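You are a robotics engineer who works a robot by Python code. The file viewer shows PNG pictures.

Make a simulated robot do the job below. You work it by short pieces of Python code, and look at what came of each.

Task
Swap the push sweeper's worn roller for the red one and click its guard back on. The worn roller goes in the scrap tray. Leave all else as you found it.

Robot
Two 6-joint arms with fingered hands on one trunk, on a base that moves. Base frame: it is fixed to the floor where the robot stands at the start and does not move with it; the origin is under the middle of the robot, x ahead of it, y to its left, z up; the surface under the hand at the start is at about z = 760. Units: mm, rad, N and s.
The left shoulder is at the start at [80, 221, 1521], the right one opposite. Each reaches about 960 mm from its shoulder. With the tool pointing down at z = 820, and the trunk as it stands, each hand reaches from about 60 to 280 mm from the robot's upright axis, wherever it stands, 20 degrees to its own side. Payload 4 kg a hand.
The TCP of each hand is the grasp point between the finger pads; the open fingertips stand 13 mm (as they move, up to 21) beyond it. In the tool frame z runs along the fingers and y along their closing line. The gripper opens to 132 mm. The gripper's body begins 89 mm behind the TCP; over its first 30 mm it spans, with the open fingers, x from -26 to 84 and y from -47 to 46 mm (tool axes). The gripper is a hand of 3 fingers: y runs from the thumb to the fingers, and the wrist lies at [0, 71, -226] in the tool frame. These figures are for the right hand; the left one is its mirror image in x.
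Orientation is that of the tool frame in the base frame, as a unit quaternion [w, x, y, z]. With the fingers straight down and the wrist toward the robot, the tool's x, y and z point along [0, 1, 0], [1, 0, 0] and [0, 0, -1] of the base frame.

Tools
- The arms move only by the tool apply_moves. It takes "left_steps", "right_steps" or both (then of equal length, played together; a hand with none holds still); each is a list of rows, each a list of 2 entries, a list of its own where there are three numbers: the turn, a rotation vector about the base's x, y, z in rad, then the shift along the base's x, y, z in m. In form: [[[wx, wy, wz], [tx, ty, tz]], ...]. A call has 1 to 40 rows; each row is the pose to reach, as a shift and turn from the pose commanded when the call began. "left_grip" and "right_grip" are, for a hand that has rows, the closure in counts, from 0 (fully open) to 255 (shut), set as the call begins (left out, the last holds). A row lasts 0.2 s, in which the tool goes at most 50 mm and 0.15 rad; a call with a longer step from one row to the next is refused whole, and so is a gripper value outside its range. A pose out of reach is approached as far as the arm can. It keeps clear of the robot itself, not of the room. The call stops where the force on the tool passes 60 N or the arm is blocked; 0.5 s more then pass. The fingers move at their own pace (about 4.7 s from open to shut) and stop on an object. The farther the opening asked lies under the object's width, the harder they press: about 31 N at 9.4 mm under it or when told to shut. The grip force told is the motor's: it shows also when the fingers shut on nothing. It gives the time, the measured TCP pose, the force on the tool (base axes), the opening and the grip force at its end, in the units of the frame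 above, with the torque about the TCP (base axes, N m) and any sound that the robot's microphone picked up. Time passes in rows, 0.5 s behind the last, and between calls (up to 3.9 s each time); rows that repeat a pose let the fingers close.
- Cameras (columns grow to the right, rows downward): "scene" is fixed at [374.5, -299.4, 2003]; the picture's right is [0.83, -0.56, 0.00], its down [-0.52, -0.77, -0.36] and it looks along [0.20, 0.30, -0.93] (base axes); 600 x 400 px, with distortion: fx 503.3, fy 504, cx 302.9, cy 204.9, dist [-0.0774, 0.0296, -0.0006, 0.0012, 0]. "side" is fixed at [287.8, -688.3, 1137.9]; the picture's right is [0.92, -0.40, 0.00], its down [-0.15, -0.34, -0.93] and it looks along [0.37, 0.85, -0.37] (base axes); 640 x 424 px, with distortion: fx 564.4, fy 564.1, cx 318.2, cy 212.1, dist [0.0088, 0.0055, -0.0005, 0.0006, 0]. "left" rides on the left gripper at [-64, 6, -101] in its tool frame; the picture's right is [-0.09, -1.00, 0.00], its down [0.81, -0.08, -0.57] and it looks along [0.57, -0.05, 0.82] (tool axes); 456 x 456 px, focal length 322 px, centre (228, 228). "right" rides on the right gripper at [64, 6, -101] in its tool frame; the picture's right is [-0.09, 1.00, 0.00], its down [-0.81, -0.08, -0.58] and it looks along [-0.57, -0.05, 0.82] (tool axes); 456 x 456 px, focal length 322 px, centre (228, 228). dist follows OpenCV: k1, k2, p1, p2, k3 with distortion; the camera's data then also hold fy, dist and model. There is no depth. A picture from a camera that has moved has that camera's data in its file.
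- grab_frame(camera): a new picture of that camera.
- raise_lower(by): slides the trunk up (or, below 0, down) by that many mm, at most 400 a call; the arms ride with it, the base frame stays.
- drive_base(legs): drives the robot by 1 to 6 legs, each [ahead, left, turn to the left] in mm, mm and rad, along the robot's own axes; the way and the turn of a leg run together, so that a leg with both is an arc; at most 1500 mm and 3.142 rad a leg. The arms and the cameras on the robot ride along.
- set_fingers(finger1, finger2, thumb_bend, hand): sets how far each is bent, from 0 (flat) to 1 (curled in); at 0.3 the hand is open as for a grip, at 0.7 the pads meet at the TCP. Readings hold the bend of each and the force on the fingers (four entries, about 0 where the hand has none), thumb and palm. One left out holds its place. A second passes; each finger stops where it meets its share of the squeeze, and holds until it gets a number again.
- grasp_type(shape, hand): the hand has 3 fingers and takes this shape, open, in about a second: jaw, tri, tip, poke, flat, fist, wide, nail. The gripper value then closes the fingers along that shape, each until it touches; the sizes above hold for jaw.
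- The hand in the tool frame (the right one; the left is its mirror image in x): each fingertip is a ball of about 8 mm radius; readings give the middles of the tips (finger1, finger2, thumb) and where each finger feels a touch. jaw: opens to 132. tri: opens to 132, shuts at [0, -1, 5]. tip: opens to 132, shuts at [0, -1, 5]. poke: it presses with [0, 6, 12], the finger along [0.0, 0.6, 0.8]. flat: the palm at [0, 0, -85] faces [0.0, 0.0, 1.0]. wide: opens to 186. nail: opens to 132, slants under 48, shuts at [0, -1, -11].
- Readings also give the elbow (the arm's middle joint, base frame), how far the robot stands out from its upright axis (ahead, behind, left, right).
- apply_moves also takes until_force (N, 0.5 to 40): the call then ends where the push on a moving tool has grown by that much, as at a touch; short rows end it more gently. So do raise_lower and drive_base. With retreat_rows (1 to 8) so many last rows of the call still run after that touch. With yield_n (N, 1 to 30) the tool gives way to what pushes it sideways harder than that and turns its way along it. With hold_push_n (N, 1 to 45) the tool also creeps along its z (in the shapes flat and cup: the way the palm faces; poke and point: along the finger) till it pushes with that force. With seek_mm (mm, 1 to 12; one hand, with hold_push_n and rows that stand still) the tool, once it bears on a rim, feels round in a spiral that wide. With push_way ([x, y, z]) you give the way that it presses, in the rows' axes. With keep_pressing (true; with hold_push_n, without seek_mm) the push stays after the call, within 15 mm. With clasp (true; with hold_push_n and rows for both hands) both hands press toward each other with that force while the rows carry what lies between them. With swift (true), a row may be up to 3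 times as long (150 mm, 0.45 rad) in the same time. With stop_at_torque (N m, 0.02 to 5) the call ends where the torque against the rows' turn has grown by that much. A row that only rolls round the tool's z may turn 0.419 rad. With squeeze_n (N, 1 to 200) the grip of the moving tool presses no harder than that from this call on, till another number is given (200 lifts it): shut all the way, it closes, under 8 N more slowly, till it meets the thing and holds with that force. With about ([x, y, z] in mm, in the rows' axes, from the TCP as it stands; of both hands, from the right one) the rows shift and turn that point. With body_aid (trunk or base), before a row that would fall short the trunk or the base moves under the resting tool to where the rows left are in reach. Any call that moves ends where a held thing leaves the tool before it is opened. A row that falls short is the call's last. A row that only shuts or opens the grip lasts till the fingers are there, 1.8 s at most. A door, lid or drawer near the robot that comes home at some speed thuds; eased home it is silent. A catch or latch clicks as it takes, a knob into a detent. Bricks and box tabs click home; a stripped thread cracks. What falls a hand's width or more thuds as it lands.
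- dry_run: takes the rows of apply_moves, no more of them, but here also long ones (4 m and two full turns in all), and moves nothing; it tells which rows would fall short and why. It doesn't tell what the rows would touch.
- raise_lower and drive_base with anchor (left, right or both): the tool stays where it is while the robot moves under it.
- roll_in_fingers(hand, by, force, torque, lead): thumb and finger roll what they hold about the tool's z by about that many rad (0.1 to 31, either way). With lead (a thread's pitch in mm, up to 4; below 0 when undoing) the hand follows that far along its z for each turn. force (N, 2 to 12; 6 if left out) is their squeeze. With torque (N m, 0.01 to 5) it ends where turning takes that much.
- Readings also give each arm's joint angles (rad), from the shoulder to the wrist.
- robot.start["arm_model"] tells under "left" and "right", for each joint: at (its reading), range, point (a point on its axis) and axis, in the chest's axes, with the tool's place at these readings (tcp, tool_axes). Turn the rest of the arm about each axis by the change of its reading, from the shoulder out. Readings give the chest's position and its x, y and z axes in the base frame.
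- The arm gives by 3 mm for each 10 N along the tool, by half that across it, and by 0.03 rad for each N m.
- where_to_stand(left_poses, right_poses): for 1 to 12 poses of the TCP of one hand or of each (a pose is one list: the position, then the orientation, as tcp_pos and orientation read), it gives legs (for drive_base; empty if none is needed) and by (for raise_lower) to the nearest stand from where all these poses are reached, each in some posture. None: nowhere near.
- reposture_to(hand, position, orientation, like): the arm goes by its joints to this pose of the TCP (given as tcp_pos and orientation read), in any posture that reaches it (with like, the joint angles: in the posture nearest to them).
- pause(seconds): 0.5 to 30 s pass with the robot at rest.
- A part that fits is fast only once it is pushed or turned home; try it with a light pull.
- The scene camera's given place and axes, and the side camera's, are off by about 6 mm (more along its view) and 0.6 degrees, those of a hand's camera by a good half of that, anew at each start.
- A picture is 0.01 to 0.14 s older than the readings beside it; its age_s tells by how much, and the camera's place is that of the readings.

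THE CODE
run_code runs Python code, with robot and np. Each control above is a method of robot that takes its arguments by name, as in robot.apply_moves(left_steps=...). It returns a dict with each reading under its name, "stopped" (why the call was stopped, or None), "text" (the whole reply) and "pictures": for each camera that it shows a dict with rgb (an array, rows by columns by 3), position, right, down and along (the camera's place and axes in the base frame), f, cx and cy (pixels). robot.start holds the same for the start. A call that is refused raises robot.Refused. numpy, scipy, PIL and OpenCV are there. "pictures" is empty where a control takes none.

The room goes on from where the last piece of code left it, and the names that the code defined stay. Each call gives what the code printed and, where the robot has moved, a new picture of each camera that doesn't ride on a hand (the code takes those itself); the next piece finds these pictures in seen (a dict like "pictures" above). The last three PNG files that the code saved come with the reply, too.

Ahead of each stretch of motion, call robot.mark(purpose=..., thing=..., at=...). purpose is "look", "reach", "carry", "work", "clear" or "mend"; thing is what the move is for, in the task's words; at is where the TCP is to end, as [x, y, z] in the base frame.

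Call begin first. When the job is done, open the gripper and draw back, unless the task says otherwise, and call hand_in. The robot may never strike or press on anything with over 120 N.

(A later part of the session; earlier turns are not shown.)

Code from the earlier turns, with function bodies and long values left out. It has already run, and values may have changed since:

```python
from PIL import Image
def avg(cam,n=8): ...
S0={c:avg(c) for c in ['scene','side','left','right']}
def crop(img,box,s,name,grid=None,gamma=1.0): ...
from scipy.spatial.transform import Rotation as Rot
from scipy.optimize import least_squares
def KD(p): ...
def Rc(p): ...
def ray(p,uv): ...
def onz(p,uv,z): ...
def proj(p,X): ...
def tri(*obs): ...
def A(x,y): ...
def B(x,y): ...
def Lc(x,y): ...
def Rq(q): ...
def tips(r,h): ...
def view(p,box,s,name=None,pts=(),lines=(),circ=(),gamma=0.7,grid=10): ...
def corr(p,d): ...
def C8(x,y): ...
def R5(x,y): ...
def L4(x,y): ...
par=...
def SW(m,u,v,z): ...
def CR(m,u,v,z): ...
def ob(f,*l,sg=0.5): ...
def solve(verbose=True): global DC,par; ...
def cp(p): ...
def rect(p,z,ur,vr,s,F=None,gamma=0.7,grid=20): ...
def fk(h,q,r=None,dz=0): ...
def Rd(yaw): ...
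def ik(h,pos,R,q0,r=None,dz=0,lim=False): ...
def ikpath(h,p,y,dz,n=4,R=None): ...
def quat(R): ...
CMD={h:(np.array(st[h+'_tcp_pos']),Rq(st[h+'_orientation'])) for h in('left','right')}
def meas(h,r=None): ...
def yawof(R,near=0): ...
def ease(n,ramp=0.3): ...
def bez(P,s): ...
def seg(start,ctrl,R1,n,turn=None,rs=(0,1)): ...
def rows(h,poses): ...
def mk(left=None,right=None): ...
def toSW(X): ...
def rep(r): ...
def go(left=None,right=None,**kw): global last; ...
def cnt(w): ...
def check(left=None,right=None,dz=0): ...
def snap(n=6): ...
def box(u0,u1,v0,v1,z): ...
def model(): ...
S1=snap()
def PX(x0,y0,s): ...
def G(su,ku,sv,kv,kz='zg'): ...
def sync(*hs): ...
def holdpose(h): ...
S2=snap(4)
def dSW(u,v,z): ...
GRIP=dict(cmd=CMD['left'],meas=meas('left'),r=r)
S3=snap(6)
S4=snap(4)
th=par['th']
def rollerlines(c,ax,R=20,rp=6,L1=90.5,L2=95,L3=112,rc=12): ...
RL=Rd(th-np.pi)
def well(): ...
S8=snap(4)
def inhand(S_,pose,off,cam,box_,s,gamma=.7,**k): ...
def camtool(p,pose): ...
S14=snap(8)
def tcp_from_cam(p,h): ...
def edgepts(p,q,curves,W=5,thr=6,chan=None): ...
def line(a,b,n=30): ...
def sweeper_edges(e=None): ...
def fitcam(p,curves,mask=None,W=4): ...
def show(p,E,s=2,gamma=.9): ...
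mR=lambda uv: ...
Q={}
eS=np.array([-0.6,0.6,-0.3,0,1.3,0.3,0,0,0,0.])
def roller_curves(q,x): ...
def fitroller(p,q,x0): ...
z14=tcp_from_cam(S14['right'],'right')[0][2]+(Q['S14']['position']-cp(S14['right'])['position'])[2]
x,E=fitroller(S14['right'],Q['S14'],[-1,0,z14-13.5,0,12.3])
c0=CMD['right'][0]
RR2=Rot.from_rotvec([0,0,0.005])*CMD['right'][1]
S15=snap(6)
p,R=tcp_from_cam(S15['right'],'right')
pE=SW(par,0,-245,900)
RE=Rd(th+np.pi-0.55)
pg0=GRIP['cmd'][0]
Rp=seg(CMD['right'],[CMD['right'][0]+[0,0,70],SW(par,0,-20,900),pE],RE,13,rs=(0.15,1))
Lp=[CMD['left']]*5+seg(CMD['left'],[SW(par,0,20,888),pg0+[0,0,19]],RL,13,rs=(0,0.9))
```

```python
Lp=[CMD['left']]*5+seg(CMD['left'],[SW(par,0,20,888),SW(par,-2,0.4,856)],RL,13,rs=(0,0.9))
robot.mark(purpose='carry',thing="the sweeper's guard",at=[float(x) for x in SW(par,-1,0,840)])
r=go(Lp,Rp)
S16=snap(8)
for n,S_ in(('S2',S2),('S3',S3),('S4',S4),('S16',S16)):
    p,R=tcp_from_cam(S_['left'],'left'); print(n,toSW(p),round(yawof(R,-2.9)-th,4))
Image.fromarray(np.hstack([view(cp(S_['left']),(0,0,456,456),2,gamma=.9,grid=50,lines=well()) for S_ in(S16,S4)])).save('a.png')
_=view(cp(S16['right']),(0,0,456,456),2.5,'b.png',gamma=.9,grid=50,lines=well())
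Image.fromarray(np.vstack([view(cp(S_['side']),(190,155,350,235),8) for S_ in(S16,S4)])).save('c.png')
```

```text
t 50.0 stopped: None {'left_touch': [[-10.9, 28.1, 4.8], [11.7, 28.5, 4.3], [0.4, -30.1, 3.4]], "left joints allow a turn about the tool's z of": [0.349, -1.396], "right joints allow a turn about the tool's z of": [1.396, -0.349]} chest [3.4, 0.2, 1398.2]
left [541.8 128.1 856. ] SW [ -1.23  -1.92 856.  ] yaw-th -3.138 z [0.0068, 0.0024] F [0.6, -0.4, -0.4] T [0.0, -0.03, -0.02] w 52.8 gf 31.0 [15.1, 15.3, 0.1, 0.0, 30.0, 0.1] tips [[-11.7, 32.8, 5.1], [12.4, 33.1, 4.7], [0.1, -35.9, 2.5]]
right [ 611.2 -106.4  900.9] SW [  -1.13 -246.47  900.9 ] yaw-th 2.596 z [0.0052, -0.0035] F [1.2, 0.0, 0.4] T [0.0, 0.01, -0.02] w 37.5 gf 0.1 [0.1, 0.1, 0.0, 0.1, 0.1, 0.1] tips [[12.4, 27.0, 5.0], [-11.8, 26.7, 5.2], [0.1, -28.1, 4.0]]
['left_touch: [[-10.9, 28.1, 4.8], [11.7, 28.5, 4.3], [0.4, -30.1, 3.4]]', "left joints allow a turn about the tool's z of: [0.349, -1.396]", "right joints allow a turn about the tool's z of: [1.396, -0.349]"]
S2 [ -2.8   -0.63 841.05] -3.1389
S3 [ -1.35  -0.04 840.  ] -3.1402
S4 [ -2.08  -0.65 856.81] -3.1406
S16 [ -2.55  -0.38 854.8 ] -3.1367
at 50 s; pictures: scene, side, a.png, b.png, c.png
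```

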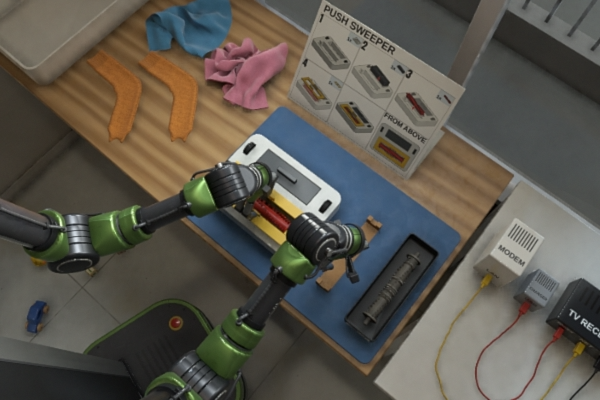

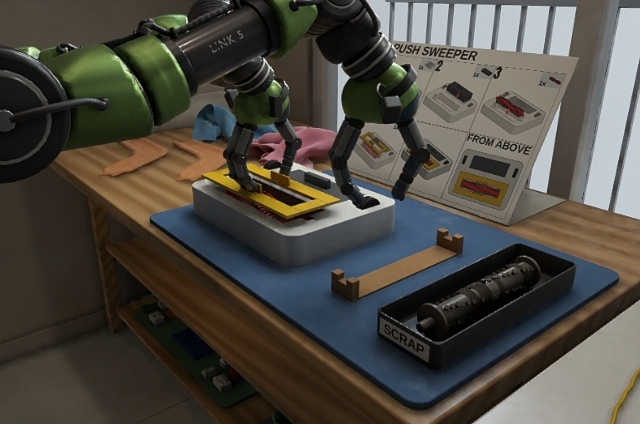

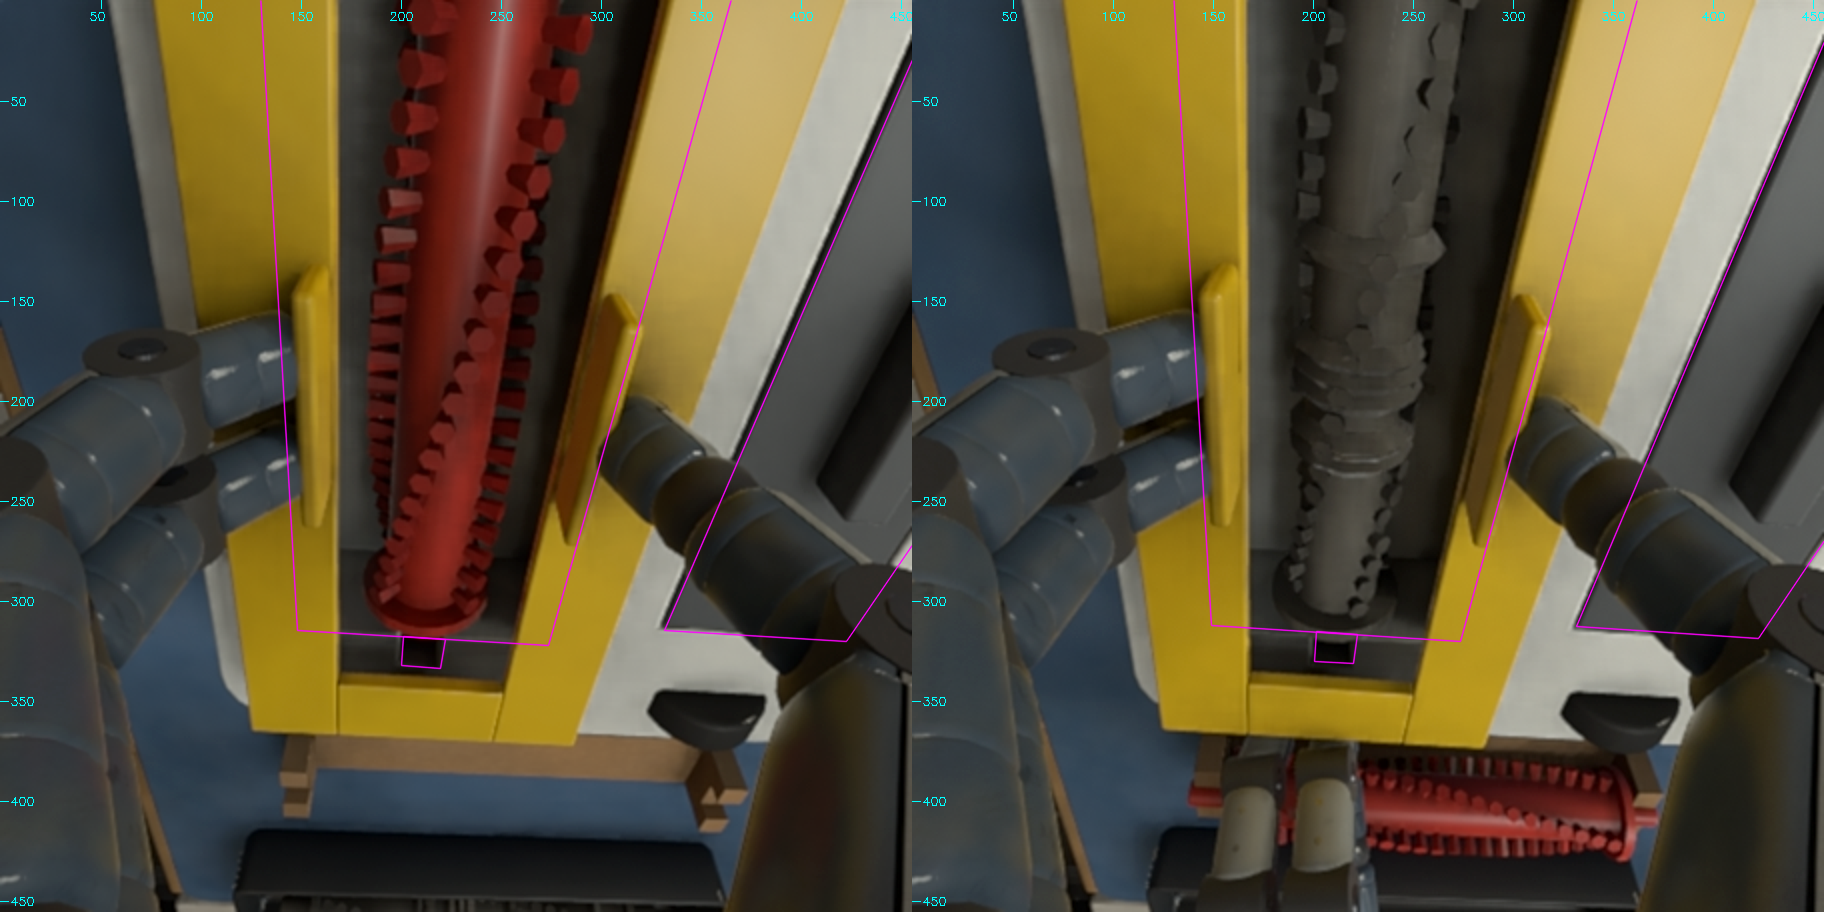

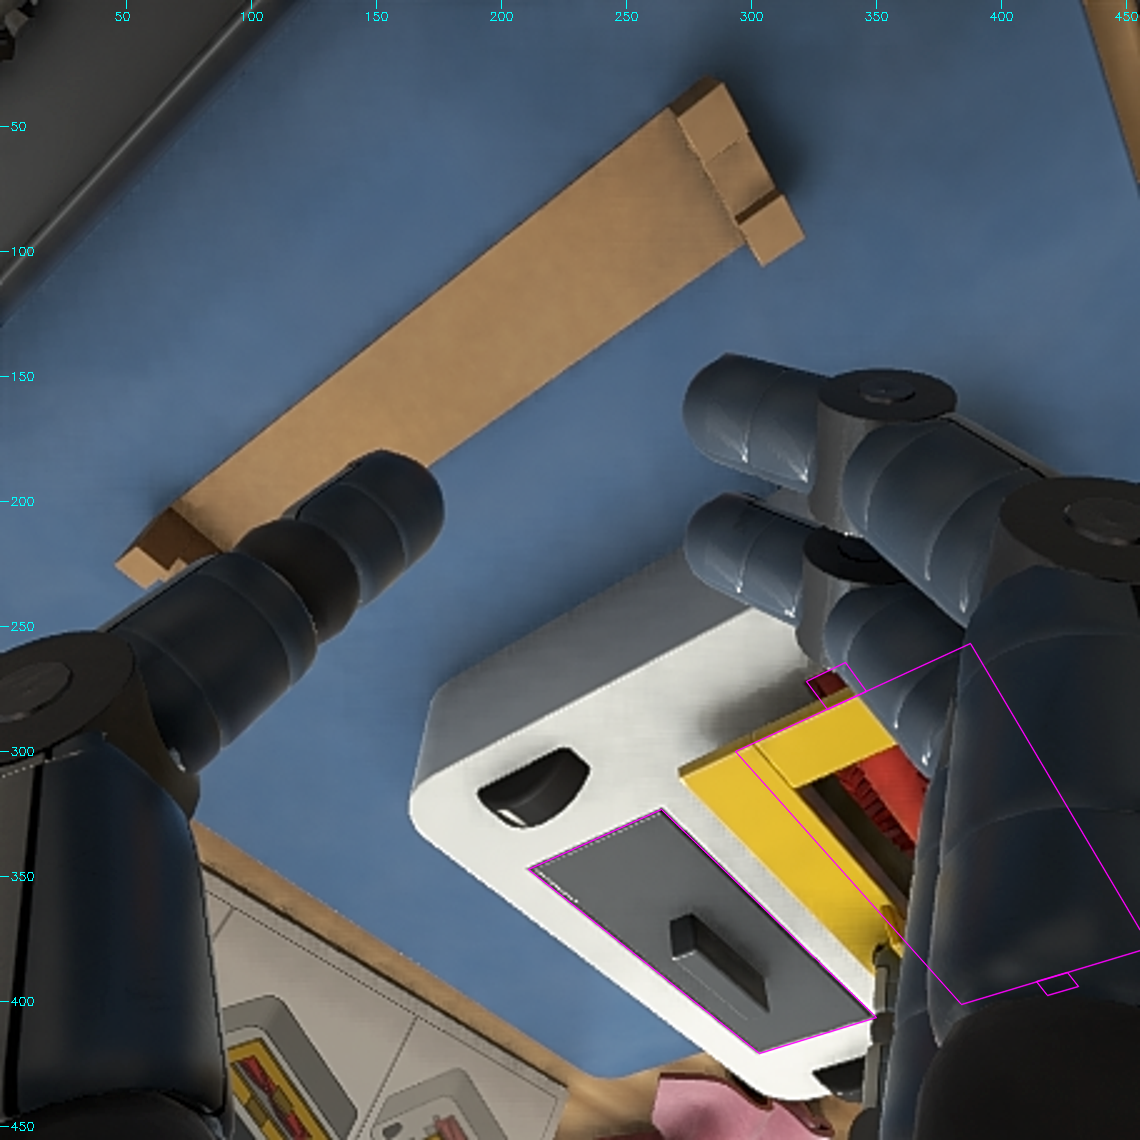

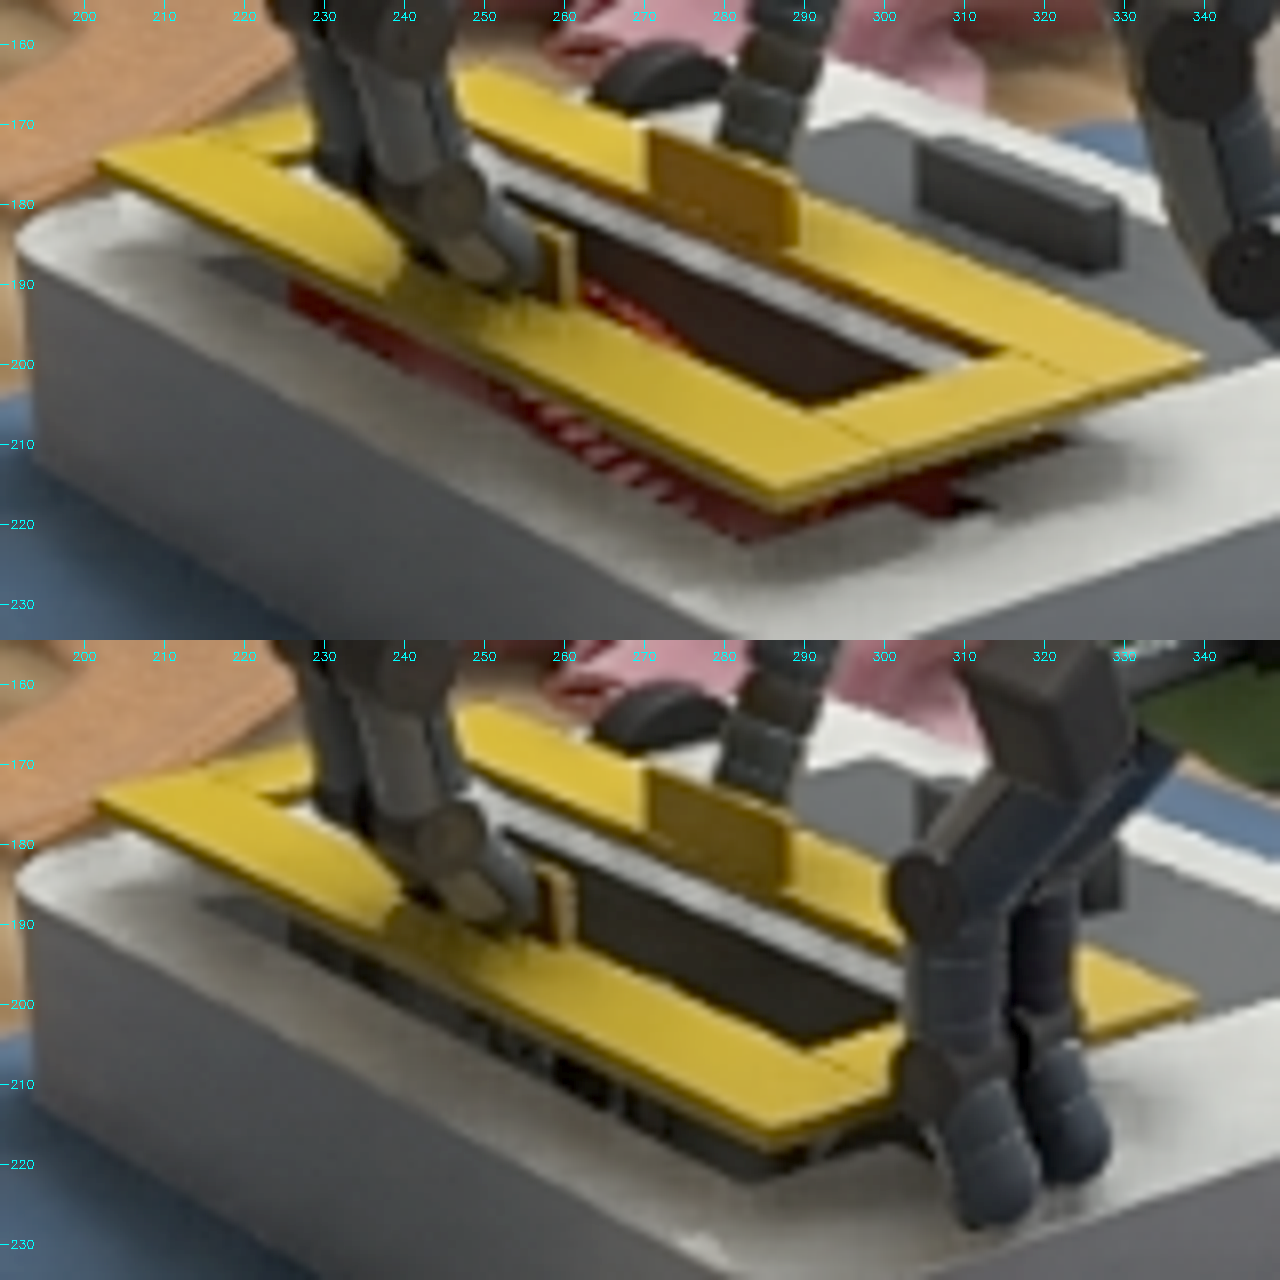

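```python
def guard_edges(x):
    Rg=Rot.from_rotvec([x[4],x[5],x[3]]); out=[]
    for a_,b_,n in [((50,-118),(50,118),60),((-50,-118),(-50,118),60),((-46,122),(46,122),30),((-46,-122),(46,-122),30),((24,-94),(24,94),60),((-24,-94),(-24,94),60),((-21,-97),(21,-97),15),((-21,97),(21,97),15)]:
        Pn=Rg.apply(np.linspace([*a_,0],[*b_,0],n))+[x[0],x[1],par['zg']+x[2]]; out.append(SW(par,*Pn.T).T)
    return out
def fitguard(views,x0):
    x=np.array(x0,float)
    for W in(3,2):
        Es=[edgepts(p,q,guard_edges(x),W=W,thr=12,chan=[.5,.5,-1]) for p,q in views]
        def f(y):
            Cv=guard_edges(y); return np.concatenate([((proj(q,np.array([Cv[c][i] for c,i,_,_ in E]))-np.array([e[2] for e in E]))*np.array([e[3] for e in E])).sum(1)/.4 for E,(p,q) in zip(Es,views)]+[[(y[2]-x0[2])/.3],y[4:]/0.003])
        x=least_squares(f,x,loss='cauchy',x_scale=[1,1,1,.01,.01,.01]).x
    return np.round(x,4).tolist(),[len(E) for E in Es]
for n,S_,z in(('S0',S0,0),('S1',S1,0),('S3',S3,0),('S4',S4,16),('S16',S16,15.7)):
    print(n,fitguard([(S_[c],cp(S_[c])) for c in('side','scene')],[0,0,z,0,0,0]))
Image.fromarray(np.vstack([view(cp(S_['left']),(100,300,390,385),5,gamma=.6) for S_ in(S16,S4,S3)])).save('a.png')
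```

```text
S0 ([-0.3414, 0.2821, -0.4533, -0.001, 0.003, -0.0024], [294, 309])
S1 ([-0.4383, -0.0905, -0.3073, -0.0, 0.0023, -0.0014], [293, 77])
S3 ([-0.5563, 0.1404, -0.2659, -0.0008, 0.0018, -0.0016], [221, 59])
S4 ([-0.9263, -0.1247, 16.3093, 0.0009, 0.002, -0.0123], [215, 62])
S16 ([-0.8618, -1.5613, 16.1996, 0.0057, 0.0015, -0.0072], [259, 110])
at 50 s; pictures: a.png
```

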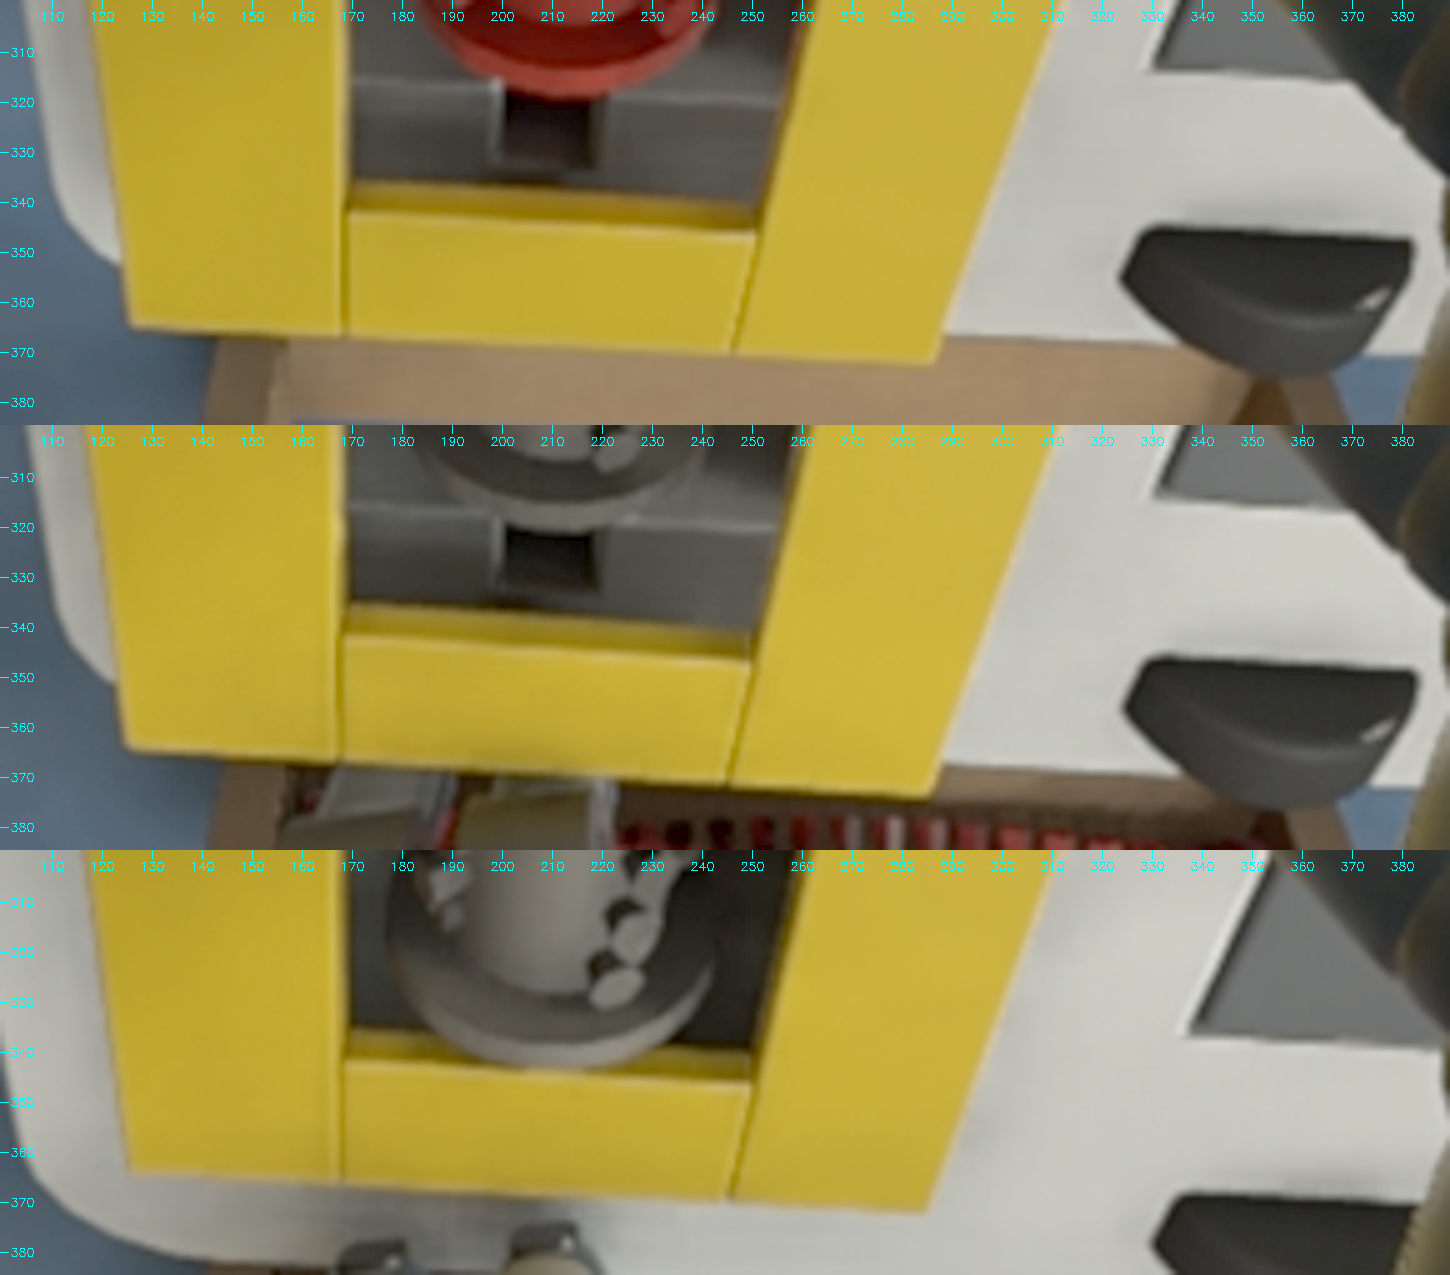

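```python
c0=CMD['left'][0]; RL2=Rot.from_rotvec(dSW(0,0.005,-0.005))*CMD['left'][1]
seatc=c0+dSW(0.4,1.1,-16.3)
Lp=[(c0+dSW(0.4,1.1,-d),RL2) for d in(1.5,4.5,8,11,14,16.5,18.5,20.5,22,23.5)]
robot.mark(purpose='work',thing="the sweeper's guard",at=[float(x) for x in SW(par,-1,0,840)])
r=go(Lp,until_force=20)
S17=snap(6)
print(fitguard([(S17[c],cp(S17[c])) for c in('side','scene')],[0,0,0,0,0,0]))
Image.fromarray(np.hstack([view(cp(S_['left']),(0,0,456,456),2,gamma=.9,grid=50) for S_ in(S17,S3)])).save('a.png')
Image.fromarray(np.vstack([view(cp(S_['side']),(190,155,350,235),8) for S_ in(S17,S1)])).save('c.png')
```

```text
t 52.2 stopped: None {'left_touch': [[-10.1, 27.6, 6.5], [12.3, 29.2, 6.3], [0.0, -30.1, 3.2]], "left joints allow a turn about the tool's z of": [0.349, -1.396], 'heard': 'snap'} chest [3.0, -0.7, 1398.3]
left [541.1 129.5 839. ] SW [ -1.51  -0.38 839.  ] yaw-th -3.145 z [-0.0004, 0.0028] F [-2.4, -0.7, 10.1] T [-0.09, 0.14, 0.04] w 52.7 gf 30.6 [18.4, 19.4, 0.0, 0.0, 30.4, 0.0] tips [[-12.4, 33.2, 3.3], [12.4, 33.1, 5.2], [0.1, -35.9, 2.5]]
right [ 611.3 -106.8  901.2] SW [  -1.15 -246.88  901.2 ] yaw-th 2.596 z [0.0056, -0.0007] F [-1.0, -0.1, -0.5] T [-0.01, 0.01, 0.03] w 37.5 gf 0.0 [0.0, 0.0, 0.0, 0.0, 0.0, 0.0] tips [[12.4, 27.0, 5.0], [-11.8, 26.7, 5.2], [0.1, -28.1, 4.0]]
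['left_touch: [[-10.1, 27.6, 6.5], [12.3, 29.2, 6.3], [0.0, -30.1, 3.2]]', "left joints allow a turn about the tool's z of: [0.349, -1.396]", 'heard: snap']
([-0.6107, -0.0145, -0.258, -0.0024, 0.0029, -0.002], [273, 108])
at 52 s; pictures: scene, side, a.png, c.png
```

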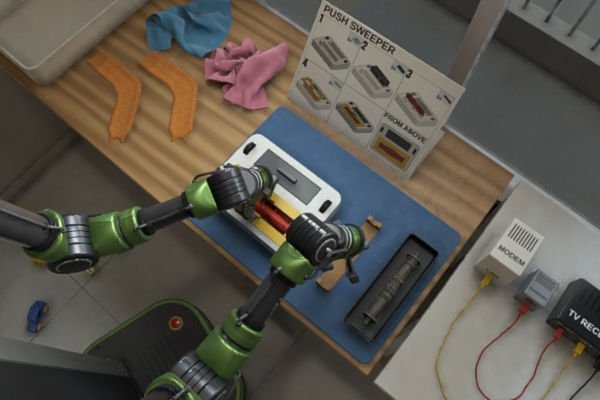

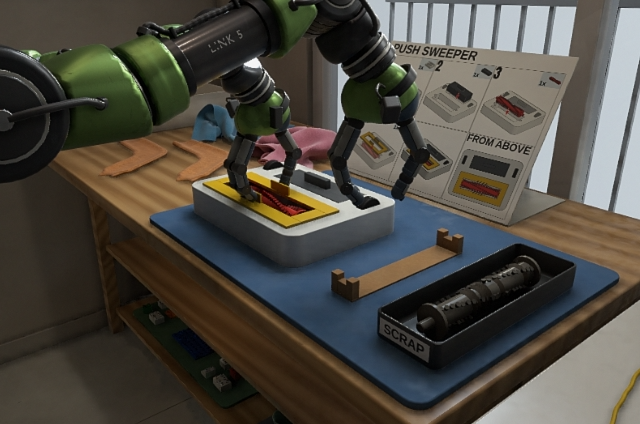

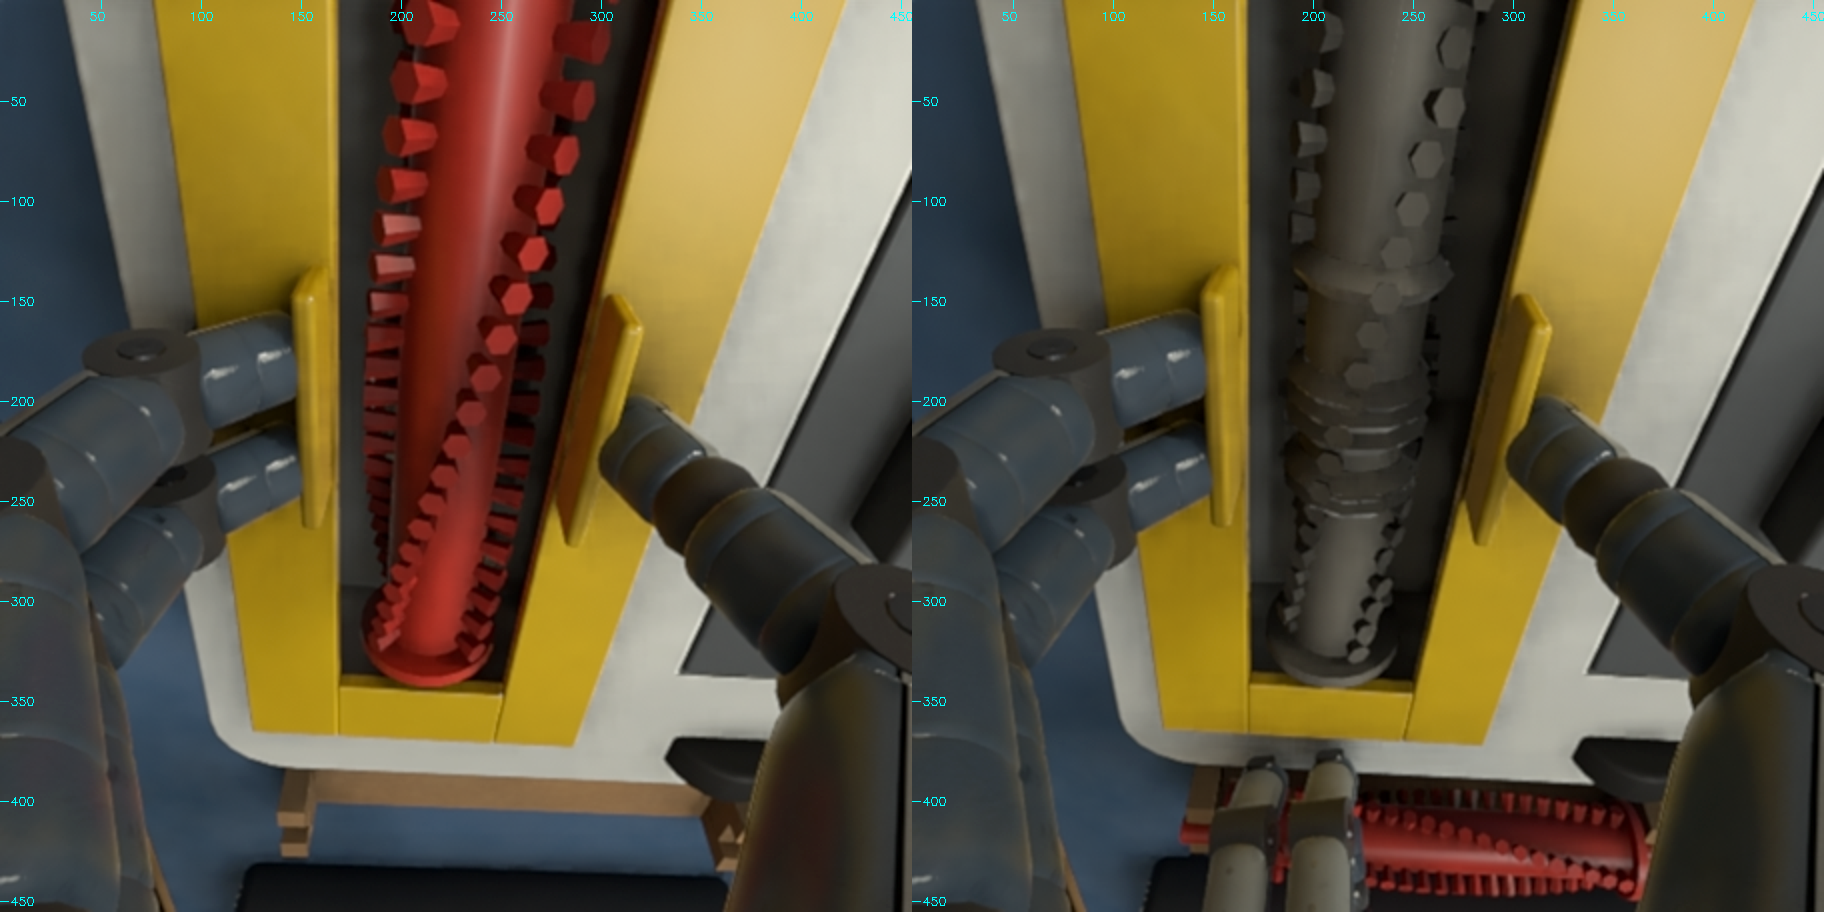

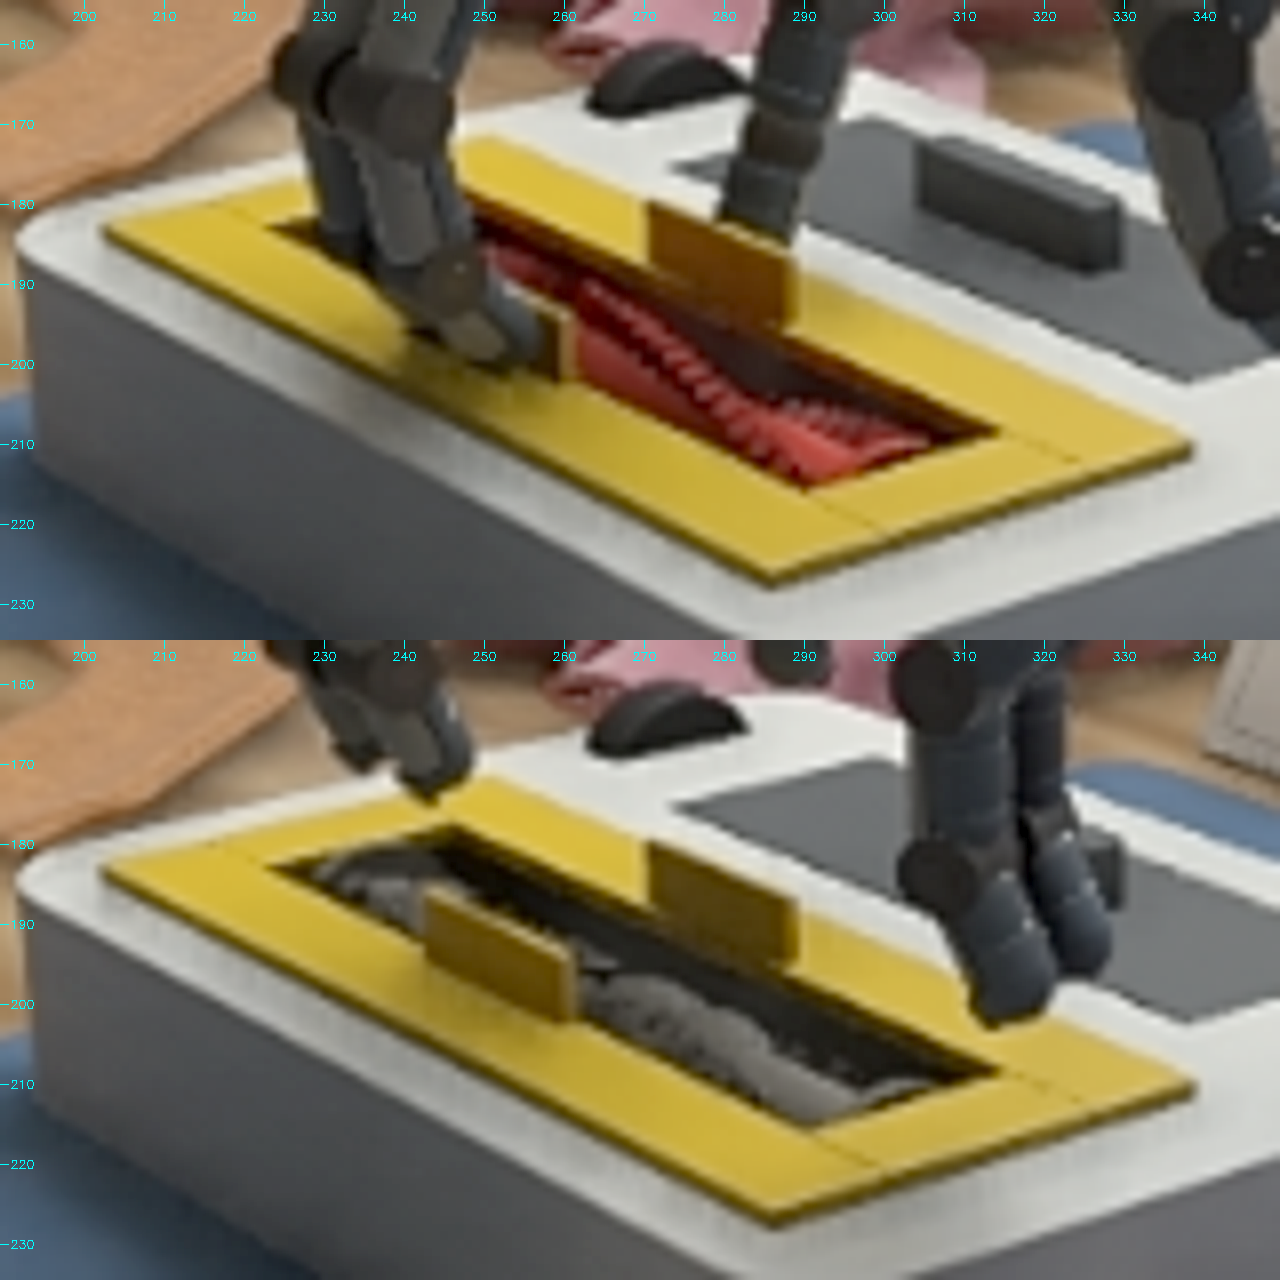

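```python
c1=CMD['left'][0]
robot.mark(purpose='work',thing="the sweeper's guard",at=[float(x) for x in SW(par,-1,0,840)])
r=go([(c1+[0,0,d],RL2) for d in(2,4.2,4.2)])
F1=r['left_force'][2]; k=max((10.1-F1)/4.2,1.4); more=float(np.clip((F1+3.5)/k,0,5.5)); print('F1',F1,'k',k,'more',more)
if F1>-2.5:
    c1=CMD['left'][0]
    r=go([(c1+[0,0,d*more],RL2) for d in(.5,1,1,1,1)])
S18=snap(6)
print(fitguard([(S18[c],cp(S18[c])) for c in('side','scene')],[0,0,0,0,0,0]))
```

```text
t 53.0 stopped: None {'left_touch': [[-11.1, 28.1, 4.2], [11.8, 27.8, 5.0], [0.1, -30.2, 2.6]], "left joints allow a turn about the tool's z of": [0.349, -1.396]} chest [2.8, 0.0, 1397.8]
left [541.2 129.6 839.2] SW [ -1.38  -0.31 839.2 ] yaw-th -3.145 z [-0.002, 0.004] F [-1.9, -2.3, 3.1] T [-0.01, -0.05, 0.05] w 52.7 gf 30.8 [16.7, 16.7, 0.0, 0.1, 30.2, 0.0] tips [[-12.3, 32.8, 5.1], [12.4, 33.1, 5.2], [0.1, -35.9, 2.5]]
right [ 610.4 -105.8  900.9] SW [  -1.73 -245.67  900.9 ] yaw-th 2.596 z [0.0056, -0.0007] F [0.5, 0.7, 0.2] T [0.0, 0.02, 0.0] w 37.5 gf 0.1 [0.0, 0.0, 0.0, 0.0, 0.0, 0.0] tips [[12.4, 27.0, 5.0], [-11.8, 26.7, 5.2], [0.1, -28.1, 4.0]]
['left_touch: [[-11.1, 28.1, 4.2], [11.8, 27.8, 5.0], [0.1, -30.2, 2.6]]', "left joints allow a turn about the tool's z of: [0.349, -1.396]"]
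F1 3.1 k 1.6666666666666665 more 3.96
t 54.0 stopped: None {'left_mean force': [0.0, -2.39, -4.61], 'left_touch': [[-10.6, 27.3, 5.0], [12.6, 28.6, 4.8], [0.1, -29.8, 3.8]], 'right_mean force': [-0.03, -0.23, -0.18], "left joints allow a turn about the tool's z of": [0.349, -1.396]} chest [4.3, -0.8, 1398.7]
left [541.1 129.6 839.5] SW [ -1.48  -0.28 839.5 ] yaw-th -3.145 z [-0.0004, 0.0028] F [-0.3, -2.2, -5.9] T [-0.04, -0.1, 0.01] w 52.7 gf 30.4 [15.5, 15.3, 0.1, 0.0, 30.1, 0.0] tips [[-11.7, 31.9, 5.3], [11.7, 32.5, 4.3], [0.2, -35.6, 4.0]]
right [ 610.5 -105.9  901. ] SW [  -1.66 -245.79  901.  ] yaw-th 2.596 z [0.0056, -0.0007] F [0.4, 0.1, 0.4] T [0.01, 0.0, -0.03] w 37.5 gf 0.1 [0.0, 0.0, 0.0, 0.1, 0.0, 0.1] tips [[12.4, 27.0, 5.0], [-11.8, 26.7, 5.2], [0.1, -28.1, 4.0]]
['left_mean force: [0.0, -2.39, -4.61]', 'left_touch: [[-10.6, 27.3, 5.0], [12.6, 28.6, 4.8], [0.1, -29.8, 3.8]]', 'right_mean force: [-0.03, -0.23, -0.18]', "left joints allow a turn about the tool's z of: [0.349, -1.396]"]
([-0.5362, -0.0268, -0.2315, -0.0029, 0.0031, -0.0018], [268, 109])
at 54 s; pictures: scene, side
```

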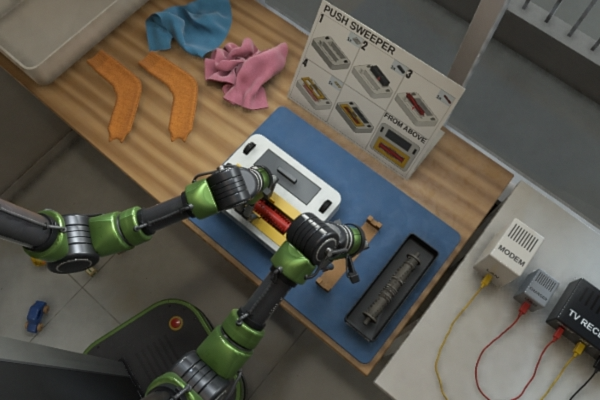

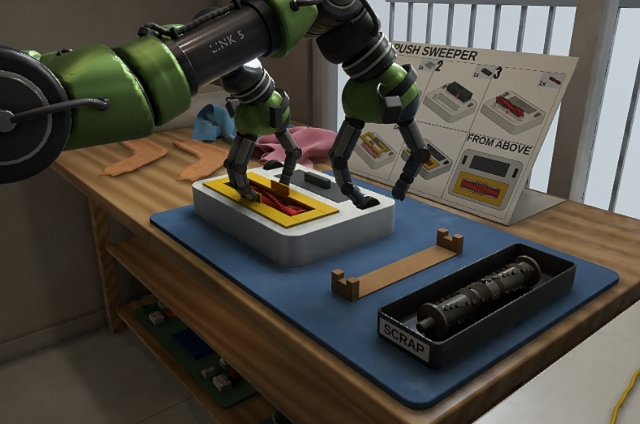

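```python
pZ=SW(par,0,90,975)
robot.mark(purpose='clear',thing="the sweeper's guard",at=[float(x) for x in pZ])
c1=CMD['left'][0]
r=go([(c1+[0,0,-1.5],RL2)]*3,left_grip=cnt(72))
assert r['left_grip_width']>62
Lp=seg(CMD['left'],[CMD['left'][0]+[0,0,95],pZ],RL,11)
Rp=seg(CMD['right'],[SW(par,-20,-270,975)],RE,11)
d=robot.dry_run(**mk(Lp,Rp))['text']; print(d); assert d.startswith('every row')
r=go(Lp,Rp,left_grip=0,right_grip=0)
S19=snap(6)
print(fitguard([(S19[c],cp(S19[c])) for c in('side','scene')],[0,0,0,0,0,0]))
Image.fromarray(np.hstack([view(cp(S19['left']),(0,0,456,456),2,gamma=.8,grid=None,lines=model()[:1]),view(cp(S19['right']),(0,0,456,456),2,gamma=.8,grid=None)])).save('a.png')
Image.fromarray(np.vstack([view(cp(S_['side']),(90,100,630,400),2.2,grid=None) for S_ in(S19,S0)])).save('c.png')
```

```text
t 55.1 stopped: None {'left_mean force': [0.02, -0.63, -0.07], 'right_mean force': [-0.01, -0.11, -0.11], "left joints allow a turn about the tool's z of": [0.349, -1.396]} chest [3.4, 0.2, 1397.9]
left [540.2 129.1 839.6] SW [ -2.49  -0.5  839.6 ] yaw-th -3.145 z [-0.002, 0.004] F [-0.9, -0.6, -0.1] T [0.0, 0.0, -0.02] w 70.1 gf 0.0 [0.0, 0.0, 0.1, 0.1, 0.0, 0.1] tips [[-11.2, 43.7, 4.8], [12.2, 43.1, 4.5], [-0.2, -44.3, 3.5]]
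right [ 610.3 -105.5  900.9] SW [  -1.74 -245.35  900.9 ] yaw-th 2.596 z [0.0052, -0.0035] F [0.8, 0.0, 0.5] T [-0.01, 0.0, 0.0] w 37.5 gf 0.0 [0.0, 0.1, 0.1, 0.1, 0.0, 0.1] tips [[12.4, 27.0, 5.0], [-11.8, 26.7, 5.2], [0.1, -28.1, 4.0]]
['left_mean force: [0.02, -0.63, -0.07]', 'right_mean force: [-0.01, -0.11, -0.11]', "left joints allow a turn about the tool's z of: [0.349, -1.396]"]
every row is in reach
left fingertips at the last pose, as now bent (base frame): [[473.0, 215.0, 971.0], [480.0, 192.0, 971.0], [561.0, 228.0, 972.0]]
right fingertips at the last pose, as now bent (base frame): [[571.0, -140.0, 970.0], [577.0, -116.0, 970.0], [627.0, -142.0, 971.0]]
t 57.7 stopped: None {"left joints allow a turn about the tool's z of": [0.175, -1.047], "right joints allow a turn about the tool's z of": [1.047, -0.175]} chest [3.4, 0.3, 1397.8]
left [518.1 215.4 974.8] SW [  0.78  88.52 974.8 ] yaw-th -3.138 z [0.0016, -0.0012] F [0.2, 0.9, 0.5] T [0.01, 0.01, 0.0] w 132.1 gf 0.0 [0.0, 0.1, 0.1, 0.1, 0.0, 0.0] tips [[-12.6, 74.0, 5.1], [12.5, 73.7, 4.8], [0.8, -75.6, 4.2]]
right [ 600.2 -132.6  974.8] SW [ -19.11 -268.48  974.8 ] yaw-th 2.596 z [0.0052, -0.0035] F [-0.1, -1.2, 0.0] T [0.01, 0.01, -0.02] w 131.4 gf 0.1 [0.1, 0.0, 0.0, 0.1, 0.0, 0.1] tips [[11.9, 73.9, 4.8], [-11.5, 73.8, 5.1], [0.0, -75.0, 3.5]]
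["left joints allow a turn about the tool's z of: [0.175, -1.047]", "right joints allow a turn about the tool's z of: [1.047, -0.175]"]
([-0.3006, 0.5485, -0.451, -0.0046, 0.0024, -0.002], [308, 291])
at 58 s; pictures: scene, side, a.png, c.png
```

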